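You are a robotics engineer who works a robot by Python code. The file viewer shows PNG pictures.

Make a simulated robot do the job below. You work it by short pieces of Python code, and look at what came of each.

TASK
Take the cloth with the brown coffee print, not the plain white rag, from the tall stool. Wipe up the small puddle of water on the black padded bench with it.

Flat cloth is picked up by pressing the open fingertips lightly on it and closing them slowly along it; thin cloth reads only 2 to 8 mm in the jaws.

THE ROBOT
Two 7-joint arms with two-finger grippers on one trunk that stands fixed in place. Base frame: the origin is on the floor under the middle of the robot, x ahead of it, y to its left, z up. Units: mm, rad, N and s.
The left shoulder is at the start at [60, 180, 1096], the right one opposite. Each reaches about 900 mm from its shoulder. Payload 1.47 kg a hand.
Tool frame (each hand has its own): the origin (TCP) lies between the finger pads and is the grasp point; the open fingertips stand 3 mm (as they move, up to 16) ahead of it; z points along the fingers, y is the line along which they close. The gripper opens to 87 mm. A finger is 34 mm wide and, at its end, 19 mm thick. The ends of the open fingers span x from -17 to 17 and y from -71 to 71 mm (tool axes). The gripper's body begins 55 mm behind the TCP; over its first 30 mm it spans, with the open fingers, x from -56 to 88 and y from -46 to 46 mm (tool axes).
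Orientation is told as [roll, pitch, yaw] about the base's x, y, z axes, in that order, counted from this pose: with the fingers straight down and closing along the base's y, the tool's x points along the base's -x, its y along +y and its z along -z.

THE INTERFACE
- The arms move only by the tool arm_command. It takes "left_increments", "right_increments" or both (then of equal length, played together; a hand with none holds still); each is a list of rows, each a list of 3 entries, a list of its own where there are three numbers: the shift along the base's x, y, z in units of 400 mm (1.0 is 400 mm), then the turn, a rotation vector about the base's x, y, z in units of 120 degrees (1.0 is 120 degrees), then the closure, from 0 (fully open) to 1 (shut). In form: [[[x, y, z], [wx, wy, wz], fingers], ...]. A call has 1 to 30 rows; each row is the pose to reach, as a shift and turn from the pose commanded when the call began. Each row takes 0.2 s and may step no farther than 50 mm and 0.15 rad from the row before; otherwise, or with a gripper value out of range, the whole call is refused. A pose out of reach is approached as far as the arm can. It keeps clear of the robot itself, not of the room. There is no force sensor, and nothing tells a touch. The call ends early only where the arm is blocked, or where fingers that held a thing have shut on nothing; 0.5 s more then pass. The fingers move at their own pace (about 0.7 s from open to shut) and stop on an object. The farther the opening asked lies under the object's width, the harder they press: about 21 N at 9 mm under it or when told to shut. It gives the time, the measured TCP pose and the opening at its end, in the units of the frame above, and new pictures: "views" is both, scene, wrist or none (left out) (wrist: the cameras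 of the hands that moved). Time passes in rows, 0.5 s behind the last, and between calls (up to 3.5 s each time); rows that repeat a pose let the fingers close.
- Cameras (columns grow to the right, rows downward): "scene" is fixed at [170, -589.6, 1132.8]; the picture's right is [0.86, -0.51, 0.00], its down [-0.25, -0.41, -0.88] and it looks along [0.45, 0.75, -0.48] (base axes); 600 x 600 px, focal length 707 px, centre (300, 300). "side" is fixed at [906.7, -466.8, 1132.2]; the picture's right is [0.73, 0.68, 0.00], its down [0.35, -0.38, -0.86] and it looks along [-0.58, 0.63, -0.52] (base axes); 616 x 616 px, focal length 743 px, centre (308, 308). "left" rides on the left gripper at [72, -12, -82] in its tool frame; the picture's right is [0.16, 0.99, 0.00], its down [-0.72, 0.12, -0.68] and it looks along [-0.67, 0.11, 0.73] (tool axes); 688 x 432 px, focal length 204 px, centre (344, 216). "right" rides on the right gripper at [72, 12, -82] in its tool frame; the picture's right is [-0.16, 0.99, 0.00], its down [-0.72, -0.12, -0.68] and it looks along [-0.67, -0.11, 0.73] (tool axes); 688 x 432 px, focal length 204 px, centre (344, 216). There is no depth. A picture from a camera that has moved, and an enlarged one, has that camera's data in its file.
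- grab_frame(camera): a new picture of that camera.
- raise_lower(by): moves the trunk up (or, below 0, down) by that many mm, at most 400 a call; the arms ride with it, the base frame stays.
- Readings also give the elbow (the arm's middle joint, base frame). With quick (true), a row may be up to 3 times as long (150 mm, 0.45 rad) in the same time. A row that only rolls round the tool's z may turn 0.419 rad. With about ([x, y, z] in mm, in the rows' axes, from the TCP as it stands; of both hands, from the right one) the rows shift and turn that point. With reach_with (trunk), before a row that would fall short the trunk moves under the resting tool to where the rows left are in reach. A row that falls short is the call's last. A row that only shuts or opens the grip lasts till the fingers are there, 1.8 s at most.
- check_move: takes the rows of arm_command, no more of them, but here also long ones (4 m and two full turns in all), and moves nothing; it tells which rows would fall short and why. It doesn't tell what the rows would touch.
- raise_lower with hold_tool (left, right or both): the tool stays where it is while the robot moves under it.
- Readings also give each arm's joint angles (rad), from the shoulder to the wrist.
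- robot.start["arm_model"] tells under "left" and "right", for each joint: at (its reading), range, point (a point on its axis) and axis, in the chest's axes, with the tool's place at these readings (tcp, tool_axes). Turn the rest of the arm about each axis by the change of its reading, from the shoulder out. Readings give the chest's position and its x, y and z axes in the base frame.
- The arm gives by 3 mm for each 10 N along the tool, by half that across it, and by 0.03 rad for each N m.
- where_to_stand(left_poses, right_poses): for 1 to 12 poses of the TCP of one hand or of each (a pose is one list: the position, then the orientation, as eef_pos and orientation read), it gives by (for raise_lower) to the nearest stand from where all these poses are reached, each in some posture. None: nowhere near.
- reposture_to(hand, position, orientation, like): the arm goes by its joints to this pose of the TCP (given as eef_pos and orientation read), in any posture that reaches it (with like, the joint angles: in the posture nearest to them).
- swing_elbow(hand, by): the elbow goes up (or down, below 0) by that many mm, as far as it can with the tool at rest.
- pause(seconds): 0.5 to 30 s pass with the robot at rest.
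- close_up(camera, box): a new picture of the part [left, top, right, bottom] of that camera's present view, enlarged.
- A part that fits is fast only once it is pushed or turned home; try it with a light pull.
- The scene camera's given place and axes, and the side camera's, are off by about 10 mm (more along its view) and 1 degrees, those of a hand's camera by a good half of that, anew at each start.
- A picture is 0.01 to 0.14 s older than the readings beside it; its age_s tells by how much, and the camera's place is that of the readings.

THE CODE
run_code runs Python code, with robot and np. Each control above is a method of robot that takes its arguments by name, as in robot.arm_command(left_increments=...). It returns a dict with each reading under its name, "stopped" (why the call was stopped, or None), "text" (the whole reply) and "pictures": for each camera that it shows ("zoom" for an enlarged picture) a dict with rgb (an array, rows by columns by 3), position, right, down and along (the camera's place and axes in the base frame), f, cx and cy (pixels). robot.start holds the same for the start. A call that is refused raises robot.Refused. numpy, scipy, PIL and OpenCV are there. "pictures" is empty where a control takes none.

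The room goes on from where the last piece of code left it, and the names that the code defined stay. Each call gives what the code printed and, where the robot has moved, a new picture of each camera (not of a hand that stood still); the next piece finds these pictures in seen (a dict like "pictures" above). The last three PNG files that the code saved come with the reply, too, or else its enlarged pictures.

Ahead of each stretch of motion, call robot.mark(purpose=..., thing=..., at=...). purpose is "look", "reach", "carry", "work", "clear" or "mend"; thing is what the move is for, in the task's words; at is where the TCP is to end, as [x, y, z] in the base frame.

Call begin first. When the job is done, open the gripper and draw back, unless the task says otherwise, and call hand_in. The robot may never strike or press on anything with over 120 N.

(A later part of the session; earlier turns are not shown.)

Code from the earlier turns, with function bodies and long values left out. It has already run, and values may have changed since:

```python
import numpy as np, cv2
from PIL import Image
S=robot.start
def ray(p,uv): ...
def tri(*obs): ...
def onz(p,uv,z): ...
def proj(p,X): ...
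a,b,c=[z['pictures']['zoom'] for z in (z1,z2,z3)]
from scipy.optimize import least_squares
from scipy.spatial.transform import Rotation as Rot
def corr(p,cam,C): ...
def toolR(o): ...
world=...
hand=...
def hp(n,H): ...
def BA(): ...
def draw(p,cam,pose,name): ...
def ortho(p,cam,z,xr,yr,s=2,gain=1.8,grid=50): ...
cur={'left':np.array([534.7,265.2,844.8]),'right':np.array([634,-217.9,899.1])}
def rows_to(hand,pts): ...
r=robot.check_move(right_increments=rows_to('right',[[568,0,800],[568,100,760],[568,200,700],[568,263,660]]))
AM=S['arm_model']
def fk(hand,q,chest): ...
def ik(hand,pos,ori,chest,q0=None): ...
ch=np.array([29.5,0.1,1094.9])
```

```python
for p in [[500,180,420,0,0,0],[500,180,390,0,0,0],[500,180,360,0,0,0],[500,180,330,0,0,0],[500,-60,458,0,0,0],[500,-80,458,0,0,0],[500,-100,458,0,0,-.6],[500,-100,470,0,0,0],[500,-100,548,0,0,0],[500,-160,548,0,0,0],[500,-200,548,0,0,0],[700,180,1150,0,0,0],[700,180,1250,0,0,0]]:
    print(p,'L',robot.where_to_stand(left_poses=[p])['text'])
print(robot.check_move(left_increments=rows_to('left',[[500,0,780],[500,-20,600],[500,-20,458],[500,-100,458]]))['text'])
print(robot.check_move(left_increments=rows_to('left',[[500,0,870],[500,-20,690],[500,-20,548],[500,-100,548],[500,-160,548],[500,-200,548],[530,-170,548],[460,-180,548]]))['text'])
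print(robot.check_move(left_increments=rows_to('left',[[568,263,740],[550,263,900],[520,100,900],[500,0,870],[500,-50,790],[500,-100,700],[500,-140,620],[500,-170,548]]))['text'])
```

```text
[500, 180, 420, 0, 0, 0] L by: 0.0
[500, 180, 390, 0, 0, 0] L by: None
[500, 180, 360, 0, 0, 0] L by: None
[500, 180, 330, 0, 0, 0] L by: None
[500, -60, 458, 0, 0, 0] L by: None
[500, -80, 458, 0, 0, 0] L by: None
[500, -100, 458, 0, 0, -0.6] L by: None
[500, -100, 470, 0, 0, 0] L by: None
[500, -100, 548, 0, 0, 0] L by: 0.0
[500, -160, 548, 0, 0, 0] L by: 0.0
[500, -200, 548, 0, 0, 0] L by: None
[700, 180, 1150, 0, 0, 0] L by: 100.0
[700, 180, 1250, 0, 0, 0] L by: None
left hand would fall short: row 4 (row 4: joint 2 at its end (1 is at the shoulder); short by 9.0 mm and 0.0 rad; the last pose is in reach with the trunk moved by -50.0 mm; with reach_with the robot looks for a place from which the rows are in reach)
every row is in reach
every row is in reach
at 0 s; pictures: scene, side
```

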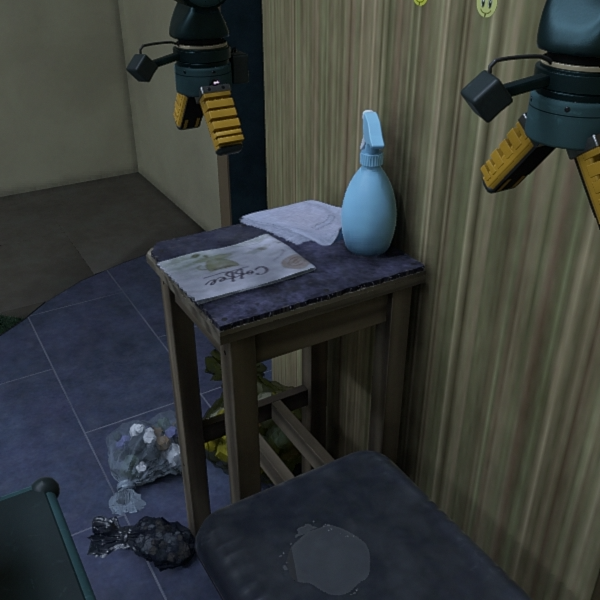

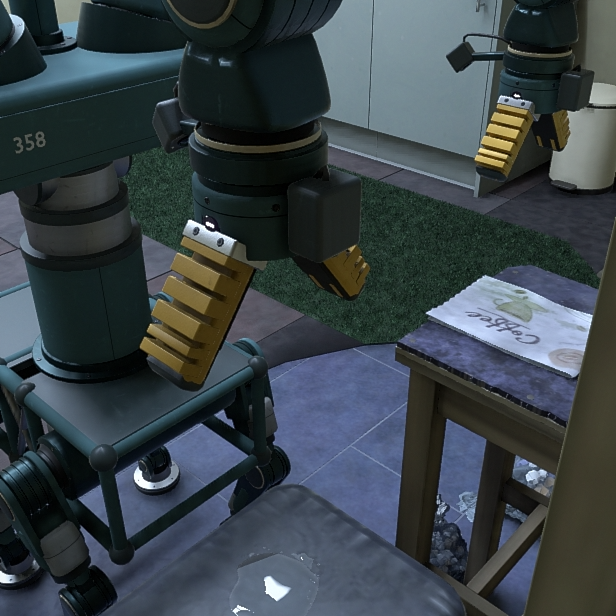

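```python
robot.mark(purpose='reach',thing='cloth with the brown coffee print',at=[568,263,652])
r=robot.raise_lower(by=-90)
print(r['text'])
```

```text
clock: 1.6
left_eef_pos: [535.3, 265.2, 757.2]
left_orientation: [0.0, -0.001, 0.002]
left_gripper_width: 86.7
left_joint angles: [-0.019, 0.775, -0.298, 1.833, -0.284, 0.506, 0.054]
left_elbow: [341.4, 265.0, 1224.3]
right_eef_pos: [632.6, -216.8, 809.5]
right_orientation: [0.001, 0.001, 0.001]
right_gripper_width: 86.6
right_joint angles: [-0.037, 0.871, -0.159, 1.447, -0.311, 0.831, 0.145]
right_elbow: [364.1, -249.5, 1202.1]
trunk travel left (down, up): [-5.0, 225.0]
chest position: [29.7, -0.8, 1006.1]
chest axes: [[1.0, 0.0, 0.0001], [0.0, 1.0, 0.0], [-0.0001, 0.0, 1.0]]
at 2 s; pictures: scene, right, left, side
```

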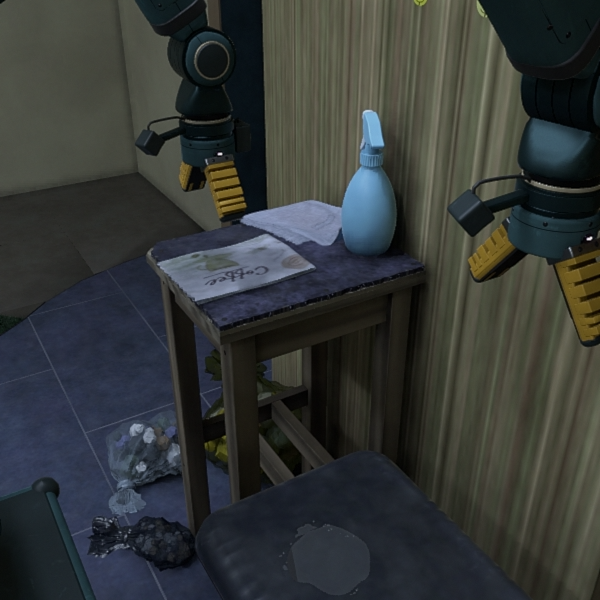

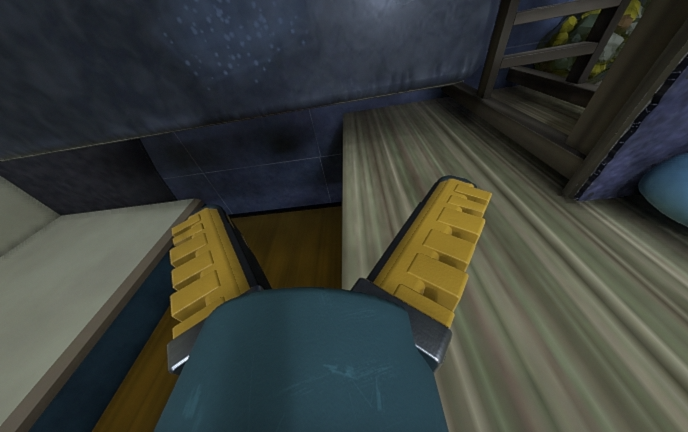

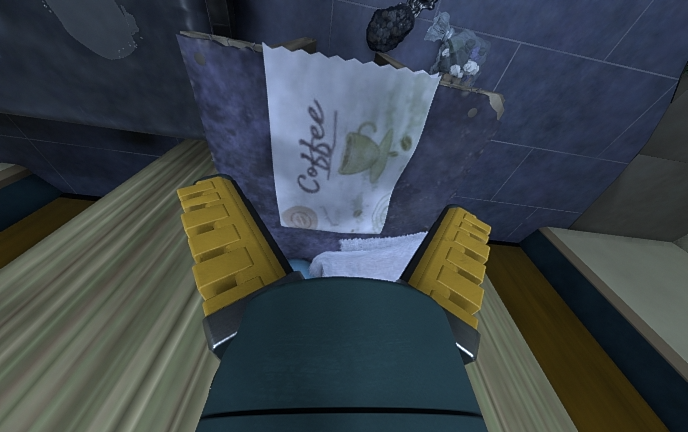

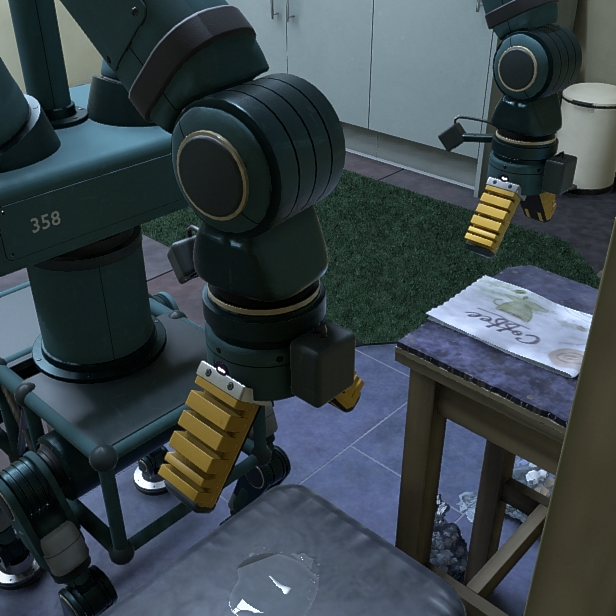

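```python
R1=r;P1=dict(seen)
def Z(cam,box,name=None,gain=1.0):
    p=robot.close_up(camera=cam,box=box)['pictures']['zoom']
    if name: Image.fromarray(np.clip(p['rgb']*float(gain),0,255).astype(np.uint8)).save(name)
    return p
m1=Z('left',[170,25,514,241],'z0.png',1.4)
m2=Z('scene',[160,120,280,240],'z1.png',1.6)
m3=Z('side',[450,140,580,270],'z2.png',1.6)
print({a:b for a,b in m1.items() if a!='rgb'})
```

```text
{'position': array([462. , 253.3, 839.4]), 'right': array([-0.158 ,  0.9874, -0.0001]), 'down': array([0.7238, 0.1159, 0.6803]), 'along': array([ 0.6717,  0.1074, -0.733 ]), 'f': 408.4, 'cx': 348.0, 'cy': 382.0, 'age_s': 0.041}
at 2 s; pictures: z0.png, z1.png, z2.png
```

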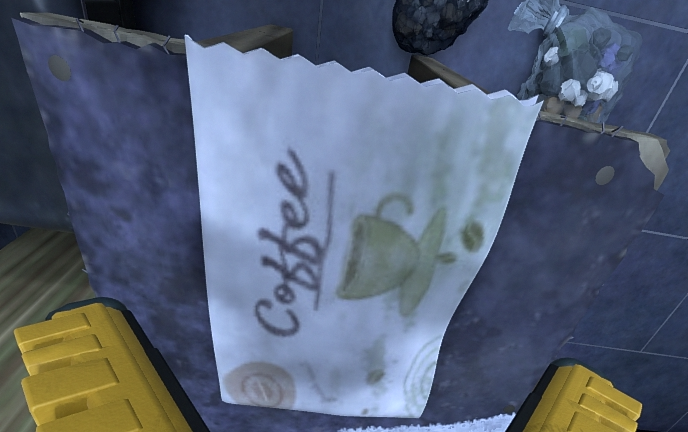

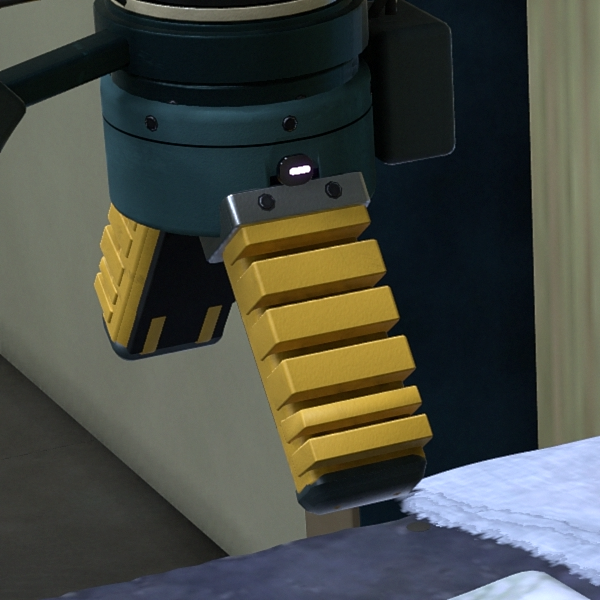

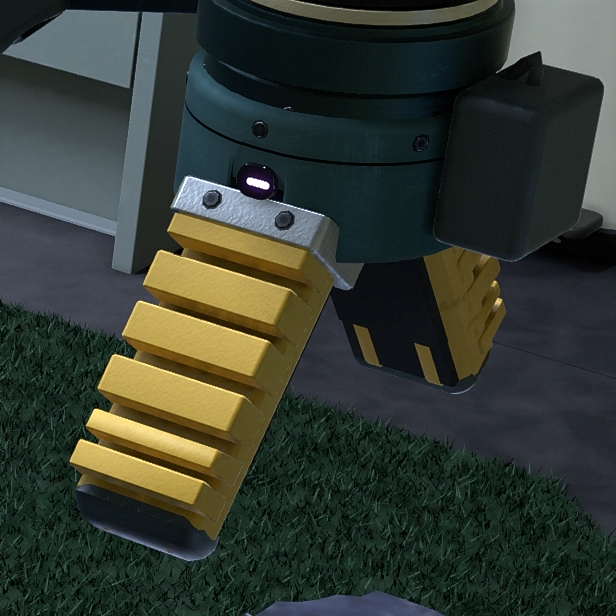

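```python
LP1=(np.array(R1['left_eef_pos']),toolR(R1['left_orientation']))
world['c_nr'].append(('left',m1,(185,35)));world['c_nl'].append(('left',m1,(543,100)));world['c_fr'].append(('left',m1,(222,401)))
world['nail'].append(('left',m1,(60,68)));world['nail2'].append(('left',m1,(605,176)));world['corner'].append(('left',m1,(15,19)))
hand+=[('led',LP1,'scene',m2,(300,170)),('led',LP1,'side',m3,(257,183)),('s1',LP1,'scene',m2,(266,202)),('s1',LP1,'side',m3,(211,198)),
('s2',LP1,'scene',m2,(334,190)),('s2',LP1,'side',m3,(285,220)),('b0',LP1,'scene',m2,(290,123)),('b0',LP1,'side',m3,(260,129)),('b1',LP1,'scene',m2,(151,123)),('b2',LP1,'side',m3,(421,143))]
C=BA()
def T(*obs): return tri(*[(corr(p,cam,C),uv) for cam,p,uv in obs])
for u,v in [((149,353),(375,366)),((205,341),(436,385)),((314,461),(70,463)),((432,436),(195,509)),((306,511),(92,523)),((412,489),(198,561))]:
    x,er=T(('scene',m2,u),('side',m3,v));print(x-LP1[0],er)
print('bean',T(('left',m1,(472,236)),('side',b,(353,176)),('scene',a,(164,290))))
print('bean2',T(('left',m1,(375,377)),('side',b,(521,276)),('scene',a,(330,271))))
print('stamp',T(('left',m1,(259,388)),('side',b,(492,355)),('scene',a,(412,303))))
```

```text
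cost 27.52295679938797 156 75
[[ 5.9656  4.2473 28.4258 -0.0156 -0.0076 -0.0133]
 [-5.7782 -2.4338  9.8753 -0.0073 -0.0018 -0.0045]
 [-0.5489 -1.8311 -5.6999 -0.0039  0.0005 -0.0057]
 [ 1.0379  0.2887 -6.7164  0.0007  0.0038  0.0012]]
[-37.  -74.7   9.4 -38.4 -68.5   1.3 -36.1 -86.6  30.2 -15.5 -29.2 -19.3]
c_nr [475.6 195.2 650.6] [0.9 3.1 3.8]
c_nl [473.2 332.6 646.9] [0.8 3.2 3.9]
c_fr [666.5 199.7 649.3] [0.9 3.3 3.8]
nail [494.1 144.2 643.8] [1.  3.1 3.8]
nail2 [495.6 375.5 643.7] [0.9 3.4 3.9]
nail3 [647.4 141.2 645.6] [1.  3.5 4. ]
corner [481.7 131.9 643.1] [1.  3.1 3.8]
d1 [519.7 -42.6 442.6] [1.7 3.3 4.2]
d2 [530.4 -64.7 443.3] [1.8 3.4 4.2]
d3 [455.  -85.8 442.5] [1.9 3.3 4.3]
d4 [ 505.1 -155.4  444.2] [1.9 3.4 4.3]
d5 [457.7 -68.7 441.8] [1.9 3.3 4.3]
d6 [476.9 -59.3 442.2] [1.8 3.3 4.3]
[-0.   0.3  0.6 -0.2 -1.2 -0.6  0.3  0.1 -0.6  0.2 -0.5 -0.1 -0.4  0.8  0.2  0.2  2.3 -0.3 -0.3 -0.1  0.  -1.1  0.1  0.1  0.6 -0.1  0.2  0.2  0.9
 -0.1 -0.5 -0.3  0.2 -0.2 -0.2  0.2 -0.5 -0.2  0.4  0.3  0.  -0.1 -0.1 -0.1  0.   0.6  0.9 -0.3 -0.   0.3 -0.2 -0.4  0.  -0.2  0.3  0.3 -0.2 -0.6
 -0.1 -0.1 -3.4 -0.2  0.6  2.5 -0.3 -0.5 -0.2  0.5 -0.1  0.1 -0.1  0.2  0.   0.1  0.  -0.1 -0.1 -0.1 -0.1  0.1 -0.8  1.2 -1.2  0.4 -0.4 -0.1  0.2
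  0.6  0.   0.2 -0.3 -0.1  0.4  1.3 -0.3  0.4  0.1  0.4  0.3  1.1 -0.5  0.8  0.  -0.2 -0.5  0.1  0.8 -0.2 -0.8  1.3  0.4  0.1 -0.8 -0.5  0.1 -1.
  0.5 -0.9  1.1 -0.5  0.3 -0.7  0.7 -0.6 -0.3 -0.2  0.5 -0.5 -0.2 -2.1  0.3 -0.5  1.   0.7  2.8 -1.4 -0.7 -1.2 -1.  -0.4  1.  -0.7 -0.2 -0.4 -0.2
 -0.6 -1.  -0.6  0.1 -0.9  0.3  0.1 -1.2  0.1  0.6  0.2]
[-8.  55.8 -4.4] [0.1, 0.1]
[ 9.1 55.7 -4. ] [0.3, 0.3]
[-16.3 -75.5  12.3] [0.3, 0.3]
[ 16.9 -75.4  12.2] [0.5, 0.5]
[-14.5 -65.   -6.1] [0.7, 0.7]
[ 14.9 -66.5  -5.3] [0.4, 0.4]
bean (array([530.1, 324.5, 648.1]), [0.1, 0.1, 0.1])
bean2 (array([627.5, 296.7, 649.3]), [0.4, 0.5, 0.3])
stamp (array([646.4, 225.8, 653.5]), [1.5, 1.8, 1.9])
at 2 s; pictures: none, as the robot has not moved
```

```python
cmd={'pos':np.array([535.1,265.3,756.0]),'R':Rot.identity(),'g':0.0}
def mkrows(wps):
    rows=[]
    for w in wps:
        p,g=w[0],w[1];Rw=w[2] if len(w)>2 else cmd['R']
        rv=(Rw*cmd['R'].inv()).as_rotvec()
        rows.append([[float(v) for v in (np.array(p,float)-cmd['pos'])/400],[float(v) for v in rv/np.radians(120)],float(g)])
    return rows
def go(wps,check=True,**kw):
    rows=mkrows(wps)
    if check:
        t=robot.check_move(left_increments=rows)['text']
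        if 'every row is in reach' not in t:
            print('NOT MOVED:',t);return None
    r=robot.arm_command(left_increments=rows,**kw)
    w=wps[-1];cmd['pos']=np.array(w[0],float);cmd['g']=w[1]
    if len(w)>2:cmd['R']=w[2]
    print('stopped',r['stopped'],'cmd',cmd['pos'],'pos',r['left_eef_pos'],r['left_orientation'],'w',r['left_gripper_width'],'q',r['left_joint angles'],'chest',r['chest position'])
    if r['stopped']:print(r['text'])
    return r
def ease(n): 
    t=np.arange(1,n+1)/n;return t*t*(3-2*t)
robot.mark(purpose='reach',thing='cloth with the brown coffee print',at=[572,265,659])
p0=cmd['pos'].copy();p1=np.array([572,265,684.])
R2=go([(p0+(p1-p0)*s,0.33*min(1,(i+1)/3)) for i,s in enumerate(ease(5))])
n1=Z('scene',[160,190,300,330],'z0.png',1.6)
n2=Z('side',[440,220,600,380],'z1.png',1.6)
```

```text
stopped None cmd [572. 265. 684.] pos [572.1, 265.0, 684.4] [0.0, 0.001, 0.0] w 60.4 q [0.054, 0.988, -0.264, 1.627, -0.265, 0.49, 0.035] chest [29.8, -0.7, 1006.0]
at 3 s; pictures: scene, left, side, z0.png, z1.png
```

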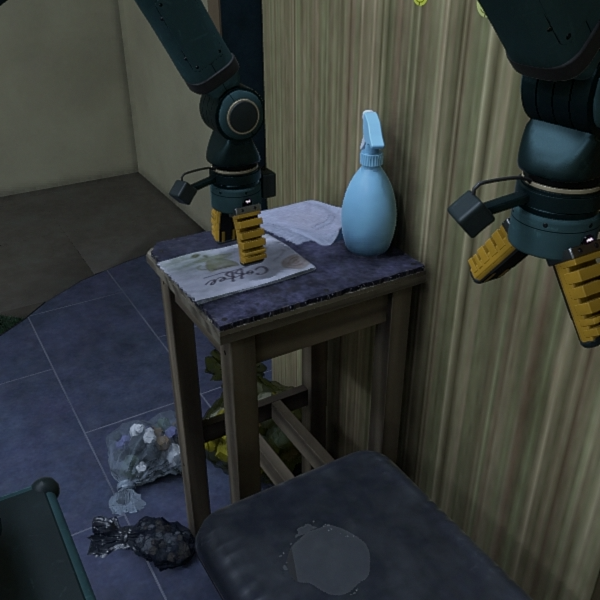

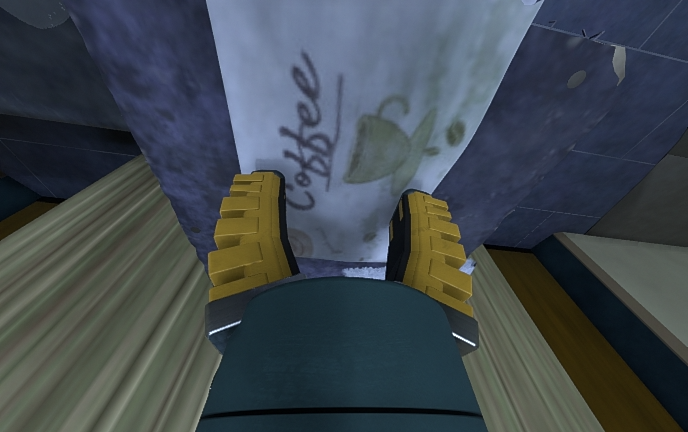

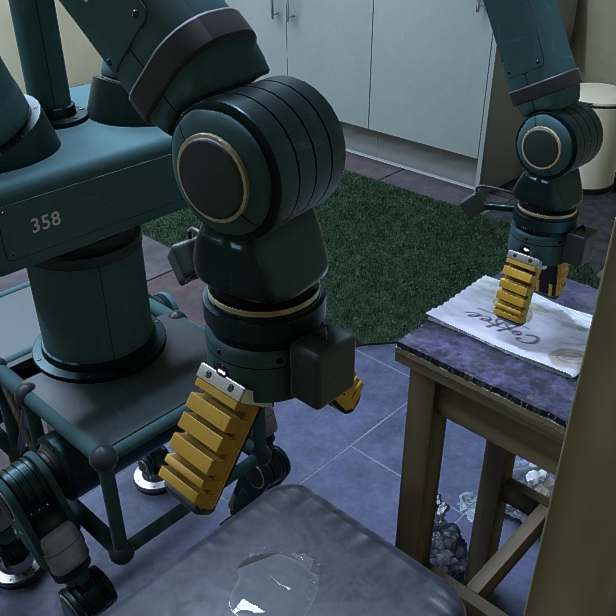

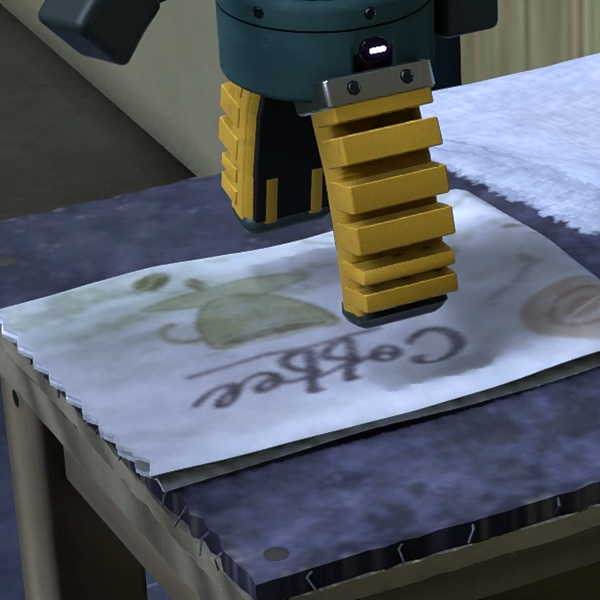

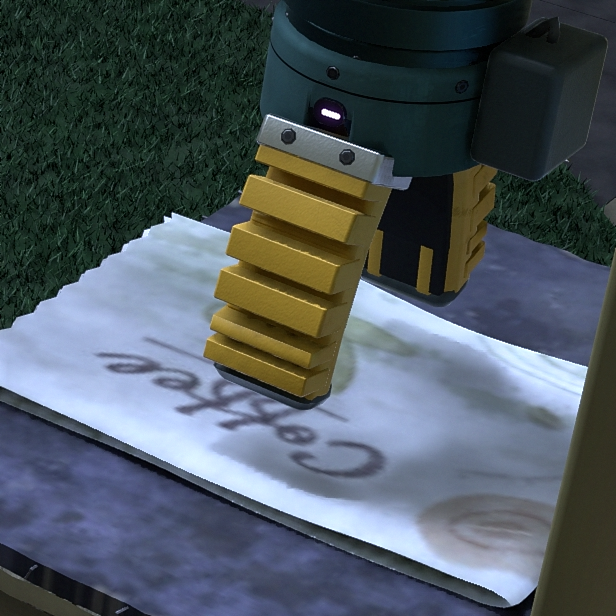

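```python
t=np.array(R2['left_eef_pos'])
for u,v in [((378,49),(331,114)),((271,223),(373,274)),((316,212),(423,292)),((363,299),(206,342)),((456,276),(307,381)),((360,327),(221,376)),((440,308),(305,409)),((252,233),(365,283))]:
    x,er=T(('scene',n1,u),('side',n2,v));print(x,(x-t).round(1),er)
print(T(('scene',n1,(184,378)),('side',n2,(143,339)),('left',seen['left'],(342,74))))
print(T(('scene',n1,(191,406)),('side',n2,(95,354)),('left',seen['left'],(305,51))))
```

```text
[573.6 228.5 759.7] [  1.5 -36.5  75.3] [0.3, 0.3]
[564.4 297.9 673.9] [ -7.7  32.9 -10.5] [0.1, 0.1]
[581.5 298.1 674.2] [  9.4  33.1 -10.2] [0.1, 0.1]
[556.3 209.  685.2] [-15.8 -56.    0.8] [0.4, 0.4]
[589.5 209.1 685.7] [ 17.4 -55.9   1.3] [0.1, 0.1]
[558.8 217.1 670.9] [-13.3 -47.9 -13.5] [0.6, 0.6]
[587.2 216.3 671.6] [ 15.1 -48.7 -12.8] [0.1, 0.1]
[560.  303.6 667.6] [-12.1  38.6 -16.8] [1.2, 1.2]
(array([511.4, 253.9, 647.4]), [0.6, 0.5, 0.5])
(array([505.6, 235.5, 647.3]), [0.7, 0.4, 0.6])
at 3 s; pictures: none, as the robot has not moved
```

```python
r=go([([572,265,z],0.33) for z in (673,665,661,659)])
gs=np.linspace(0.33,1,11)[1:]
zs=[659.3,659.6,659.9,660.1,660.3,660.4,660.3,660.1,659.9,659.7]
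R3=go([([572,265,z],g) for z,g in zip(zs,gs)]+[([572,265,659.7],1)])
n3=Z('scene',[140,190,330,340],'z0.png',1.6)
n4=Z('side',[420,220,616,400],'z1.png',1.6)
```

```text
stopped None cmd [572. 265. 659.] pos [572.6, 265.5, 661.0] [0.0, -0.001, 0.002] w 60.4 q [0.07, 1.038, -0.264, 1.6, -0.265, 0.461, 0.037] chest [29.5, -0.9, 1006.0]
stopped None cmd [572.  265.  659.7] pos [573.8, 265.8, 663.3] [0.003, -0.004, 0.0] w 8.1 q [0.063, 1.038, -0.267, 1.602, -0.265, 0.459, 0.04] chest [29.3, -1.2, 1006.0]
at 9 s; pictures: scene, left, side, z0.png, z1.png
```

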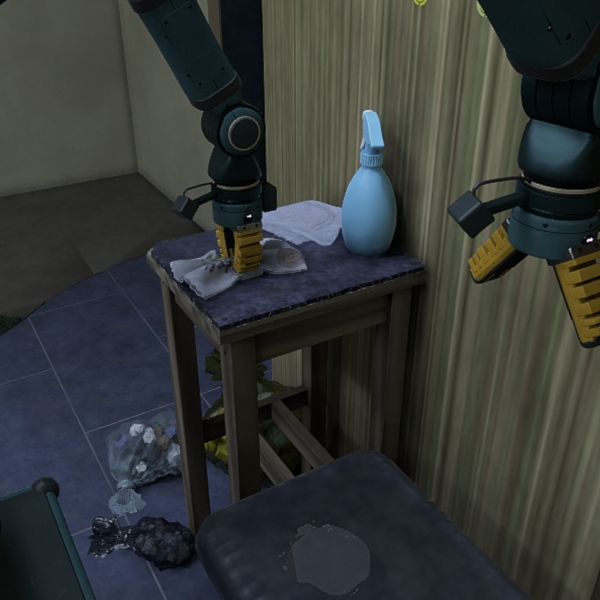

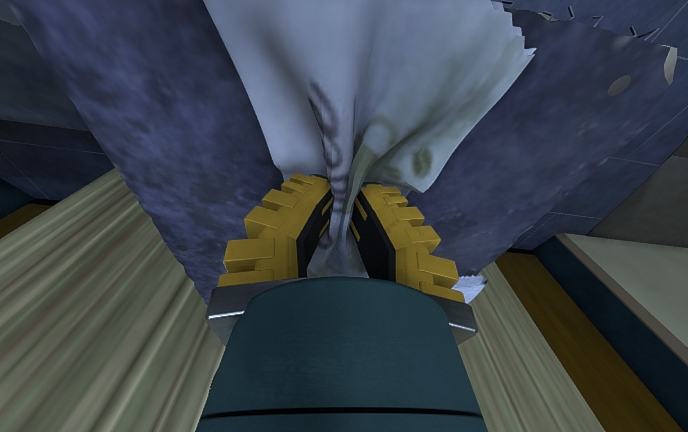

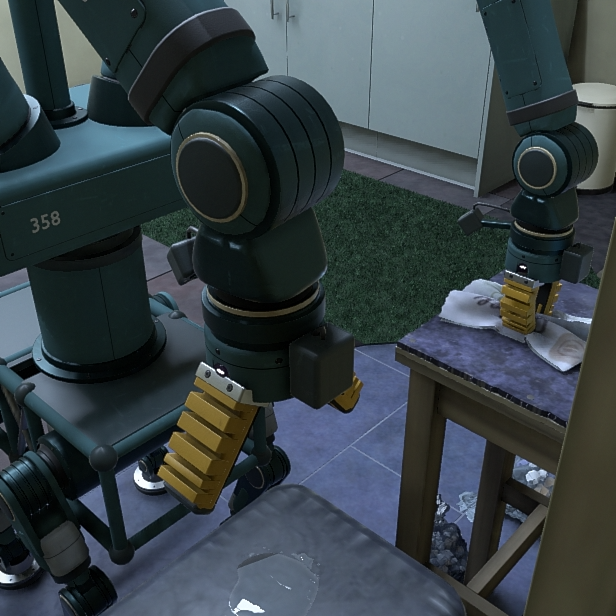

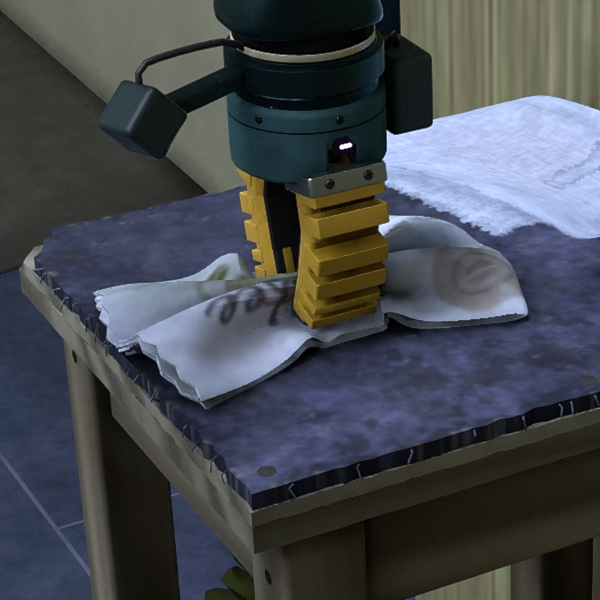

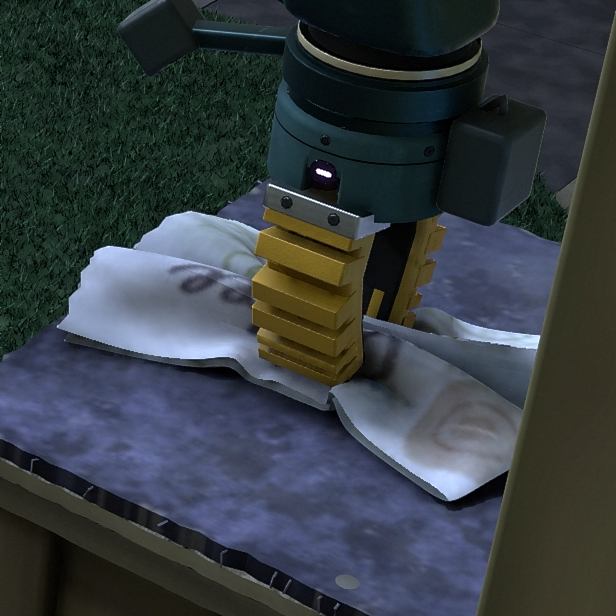

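```python
robot.mark(purpose='carry',thing='cloth with the brown coffee print',at=[504,-25,459])
R4=go([(p,1) for p in [[572,265,668],[571,265,688],[567,262,715],[560,253,742],[552,236,762]]])
n3=Z('scene',[140,130,340,330],'z0.png',1.6)
n4=Z('side',[400,170,616,390],'z1.png',1.6)
```

```text
stopped None cmd [552. 236. 762.] pos [553.2, 237.2, 761.6] [0.0, 0.001, 0.001] w 6.0 q [-0.077, 0.806, -0.295, 1.782, -0.267, 0.546, 0.101] chest [29.9, -0.5, 1005.9]
at 11 s; pictures: scene, left, side, z0.png, z1.png
```

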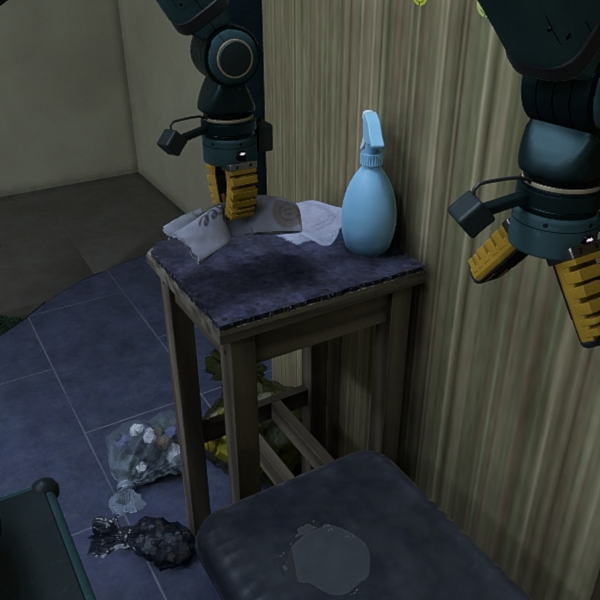

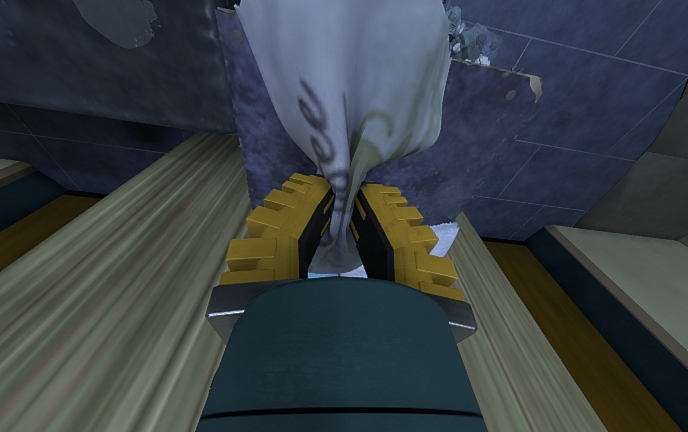

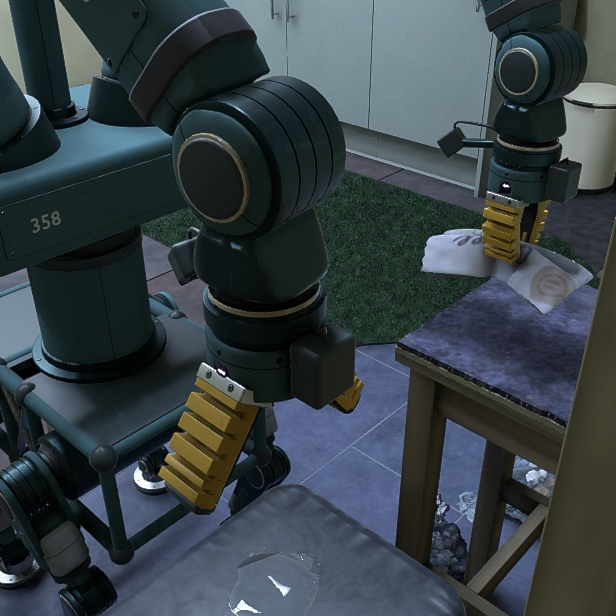

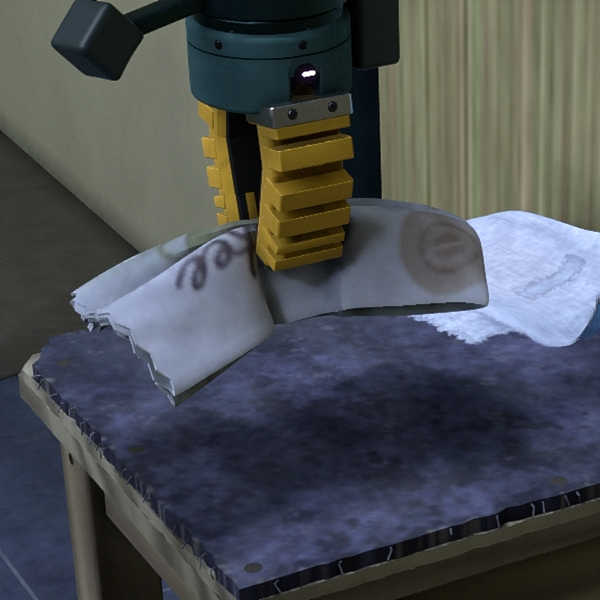

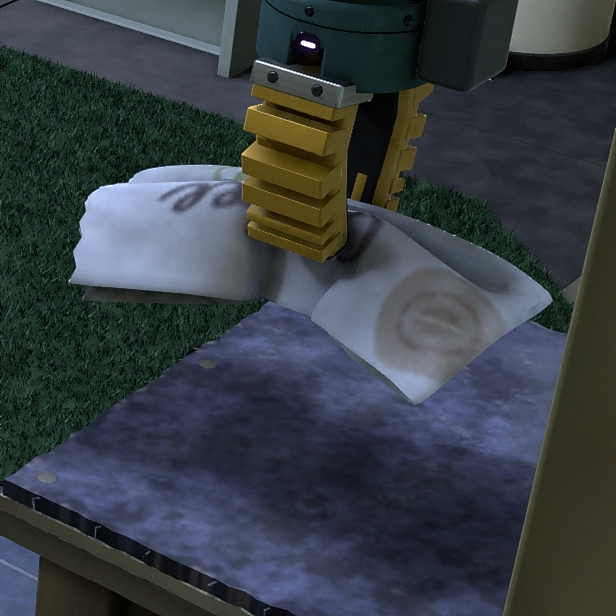

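```python
from scipy.interpolate import PchipInterpolator
def spline(pts,vmax=40,acc=14,vend=6):
    pts=np.array([cmd['pos']]+[list(p) for p in pts],float)
    u=np.r_[0,np.cumsum(np.linalg.norm(np.diff(pts,axis=0),axis=1))]
    f=PchipInterpolator(u,pts);D=f(np.linspace(0,u[-1],1000))
    s=np.r_[0,np.cumsum(np.linalg.norm(np.diff(D,axis=0),axis=1))];L=s[-1]
    v=np.minimum(vmax,np.minimum(np.sqrt(vend**2+2*acc*s),np.sqrt(vend**2+2*acc*.6*(L-s))))
    tt=np.r_[0,np.cumsum(np.diff(s)/v[1:])];n=int(np.ceil(tt[-1]))
    ts=np.linspace(0,tt[-1],n+1)[1:]
    return np.stack([np.interp(ts,tt,D[:,k]) for k in range(3)],1)
path=spline([[530,130,760],[510,30,715],[505,-12,610],[504,-22,520],[504,-24,459]])
print(len(path));print(path.round())
robot.mark(purpose='carry',thing='cloth with the brown coffee print',at=[504,-24,459])
R5=go([(p,1) for p in path])
n3=Z('scene',[180,380,460,600],'z0.png',1.8)
n4=Z('side',[180,400,460,616],'z1.png',1.6)
```

```text
15
[[549. 223. 762.]
 [544. 196. 762.]
 [536. 158. 761.]
 [528. 119. 759.]
 [520.  82. 748.]
 [513.  47. 729.]
 [509.  20. 701.]
 [507.   3. 665.]
 [505.  -9. 627.]
 [505. -16. 588.]
 [504. -20. 548.]
 [504. -22. 513.]
 [504. -23. 487.]
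 [504. -24. 469.]
 [504. -24. 459.]]
stopped None cmd [504. -24. 459.] pos [504.9, -23.5, 460.3] [-0.001, 0.001, 0.001] w 6.5 q [-0.375, 1.712, -0.288, 1.293, -0.14, 0.272, 0.536] chest [29.7, -0.8, 1006.0]
at 15 s; pictures: scene, left, side, z0.png, z1.png
```

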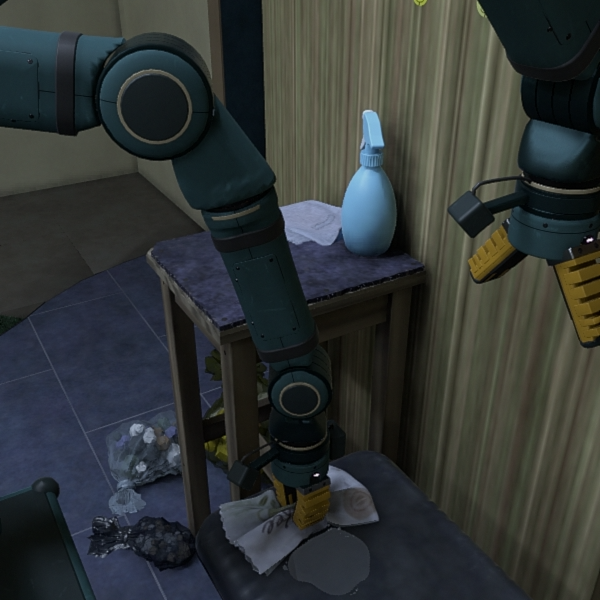

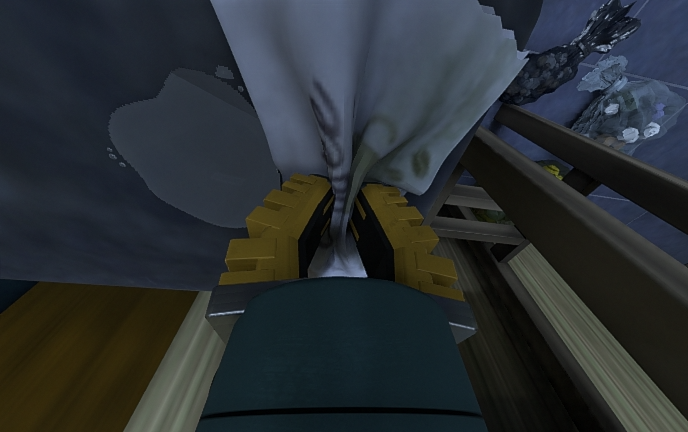

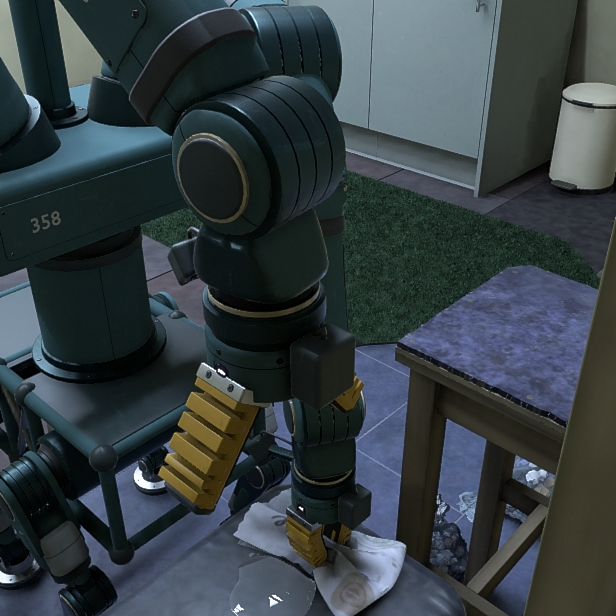

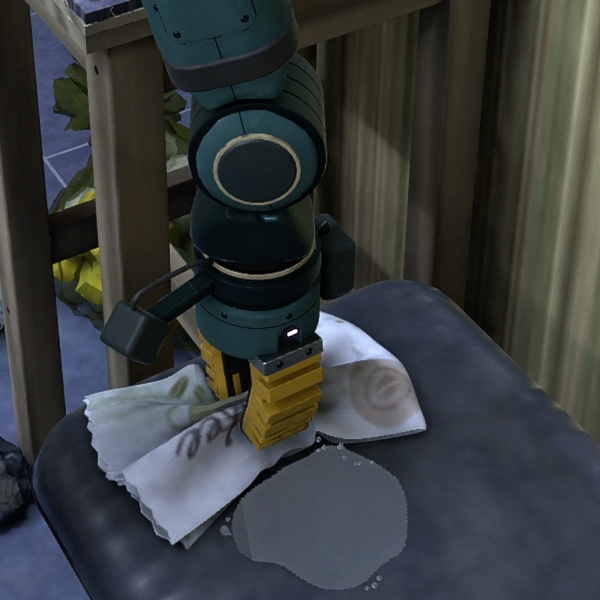

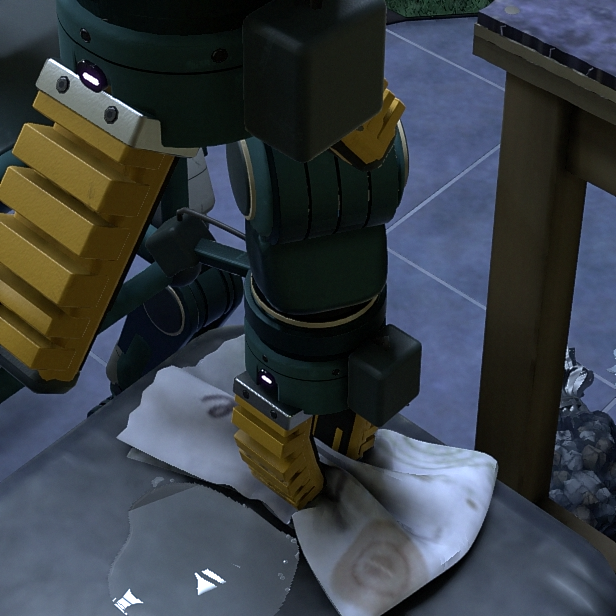

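```python
robot.mark(purpose='work',thing='small puddle of water on the black padded bench',at=[504,-195,458])
path=spline([[504,-60,458],[504,-195,458]],vmax=11,acc=4,vend=4)
print(len(path))
R6=go([(p,1) for p in path])
n3=Z('scene',[190,400,450,600],'z0.png',1.8)
n4=Z('side',[160,440,400,616],'z1.png',1.6)
```

```text
18
stopped None cmd [ 504. -195.  458.] pos [503.9, -194.4, 459.7] [0.002, 0.001, -0.001] w 6.8 q [-0.599, 1.981, -0.26, 0.726, -0.059, 0.649, 0.728] chest [29.5, -0.6, 1006.0]
at 19 s; pictures: scene, left, side, z0.png, z1.png
```

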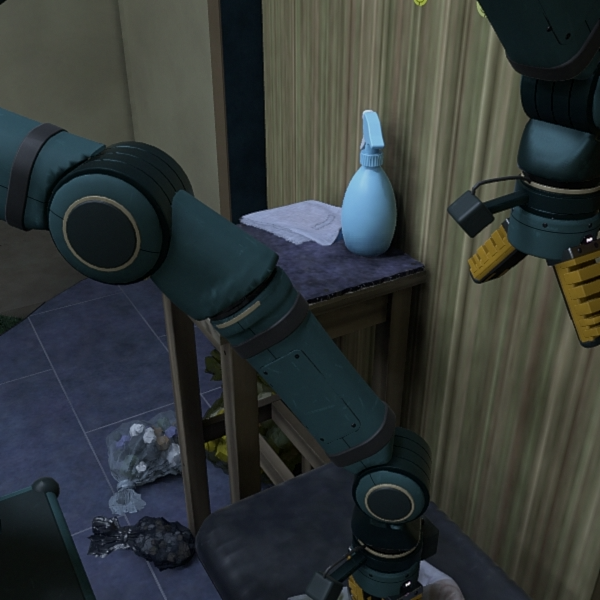

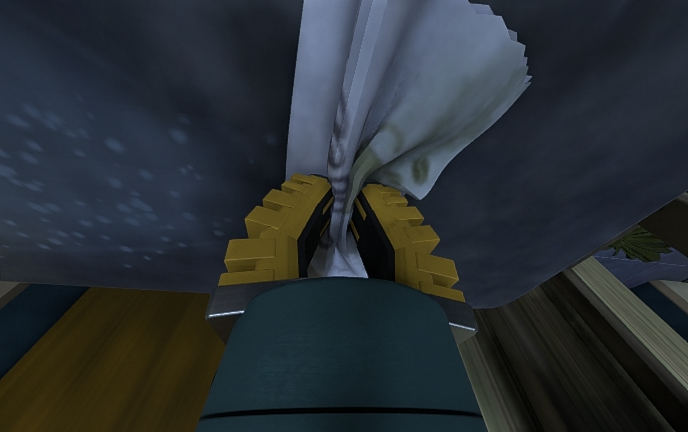

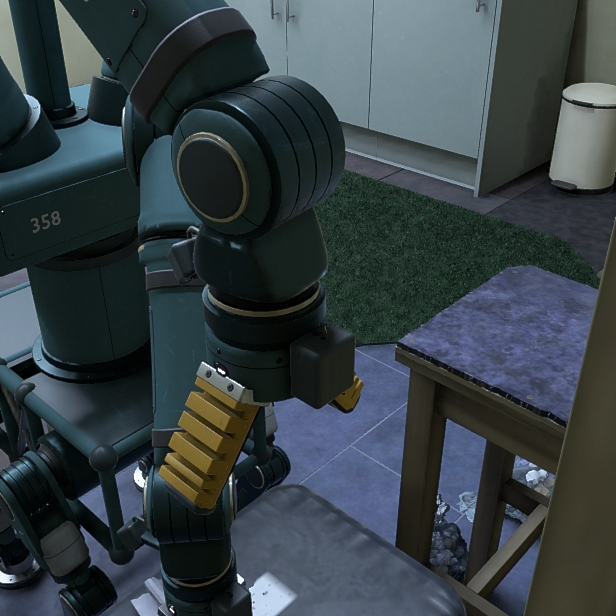

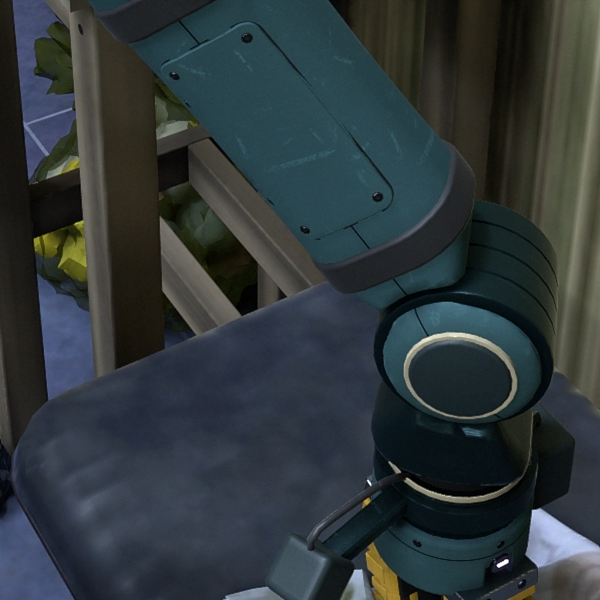

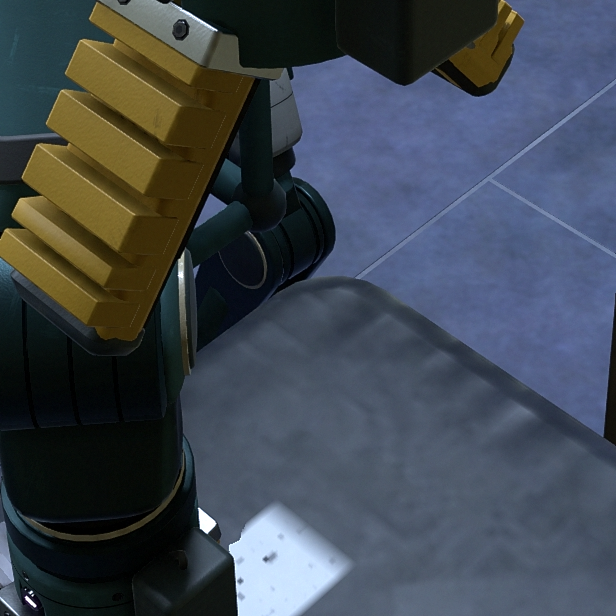

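```python
o1=Z('side',[225,520,345,616],'z0.png',1.3)
o2=Z('scene',[270,500,380,600],'z1.png',3)
o3=Z('left',[400,60,688,300],'z2.png',3)
```

```text
at 19 s; pictures: z0.png, z1.png, z2.png
```

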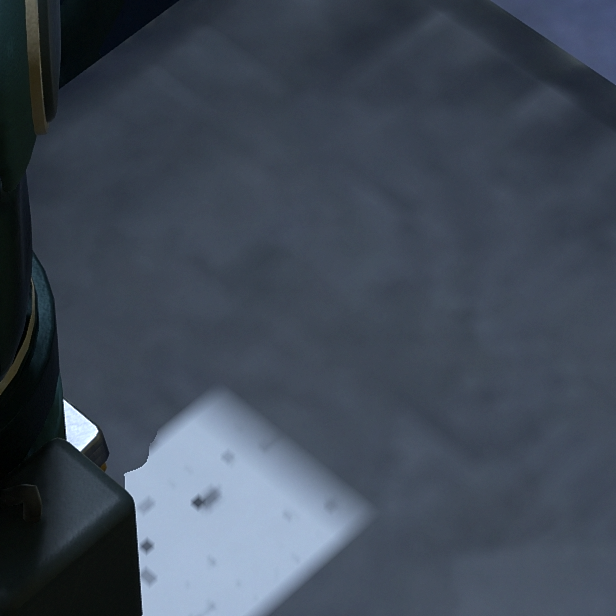

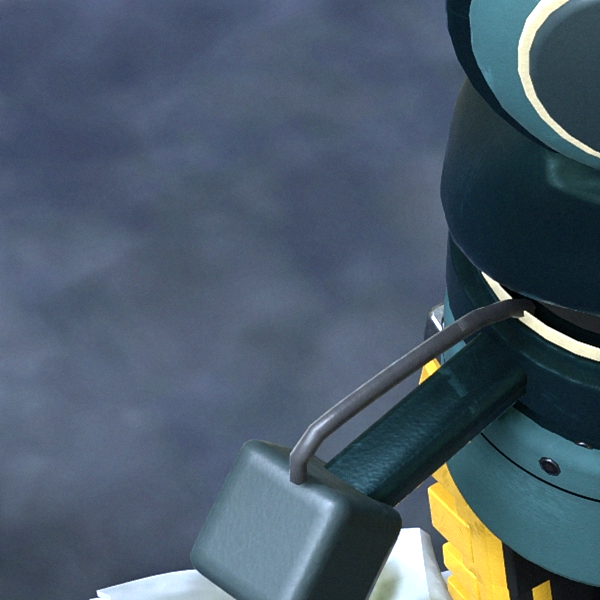

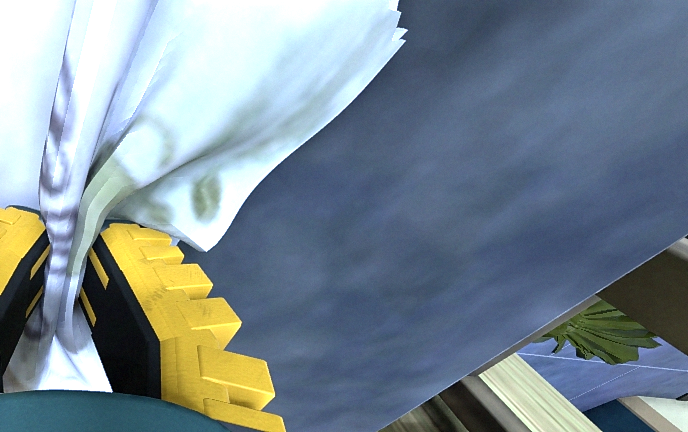

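```python
robot.mark(purpose='work',thing='small puddle of water on the black padded bench',at=[480,-30,458])
path=spline([[486,-170,457.5],[480,-140,457.5],[480,-30,457.5]],vmax=10,acc=4,vend=4)
print(len(path))
R7=go([(p,1) for p in path])
o1=Z('side',[205,500,365,616],'z0.png',1.3)
o2=Z('scene',[260,470,440,600],'z1.png',2.5)
```

```text
19
stopped None cmd [480.  -30.  457.5] pos [481.3, -32.4, 458.6] [-0.002, 0.0, -0.001] w 7.2 q [-0.424, 1.71, -0.291, 1.372, -0.124, 0.209, 0.567] chest [29.6, -0.8, 1006.0]
at 23 s; pictures: scene, left, side, z0.png, z1.png
```

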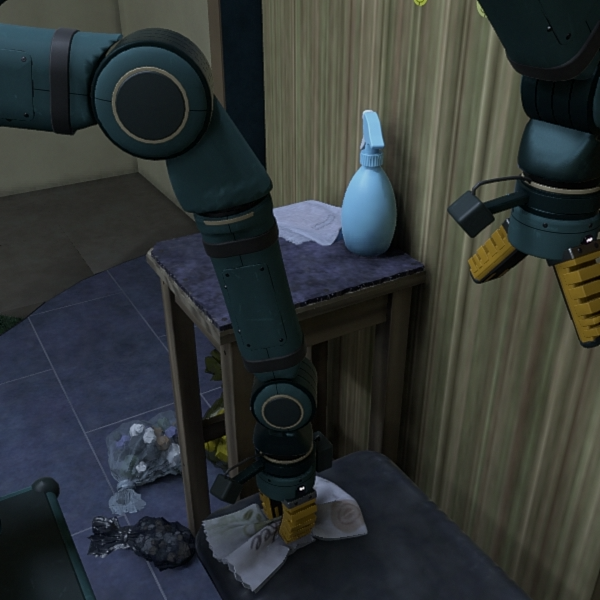

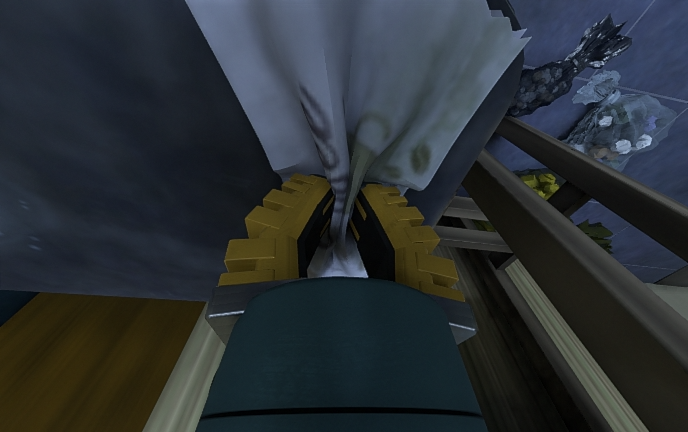

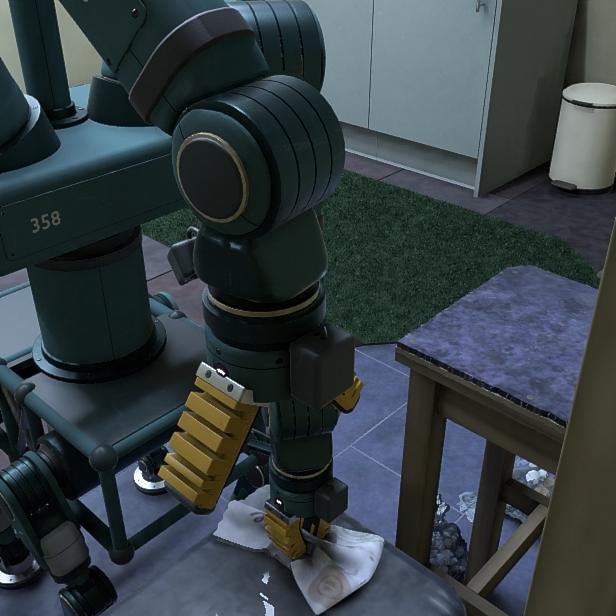

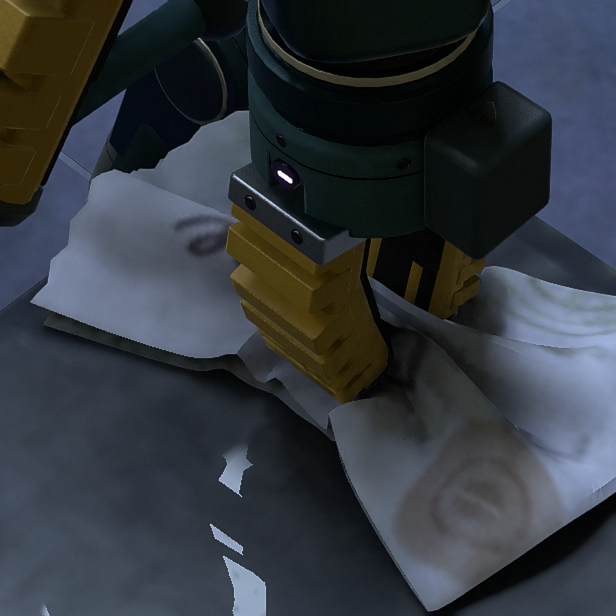

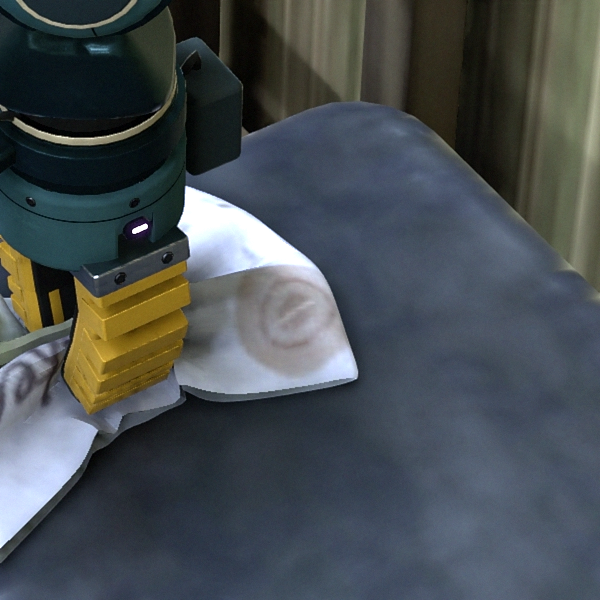

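```python
q=corr(o1,'side',C)
for uv in [(235,470),(227,538),(245,590),(45,612)]:print(onz(q,uv,442))
robot.mark(purpose='work',thing='small puddle of water on the black padded bench',at=[500,-26,458])
z=457
path=spline([[505,-32,z],[527,-55,z],[530,-90,z],[529,-140,z],[516,-172,z],[501,-150,z],[500,-110,z],[500,-26,z]],vmax=12.5,acc=4,vend=5)
print(len(path))
R8=go([(p,1) for p in path])
o1=Z('side',[205,500,365,616],'z0.png',1.3)
o2=Z('scene',[260,470,440,600],'z1.png',2.5)
o3=Z('left',[0,0,340,300],'z2.png',2.5)
```

```text
[489.5 -96.3 442. ]
[ 504.4 -113.9  442. ]
[ 520.2 -122.1  442. ]
[ 485.3 -164.6  442. ]
28
stopped None cmd [500. -26. 457.] pos [501.4, -27.5, 458.6] [-0.002, 0.0, -0.001] w 6.9 q [-0.387, 1.716, -0.286, 1.3, -0.136, 0.265, 0.545] chest [29.6, -0.9, 1006.0]
at 29 s; pictures: scene, left, side, z0.png, z1.png, z2.png
```

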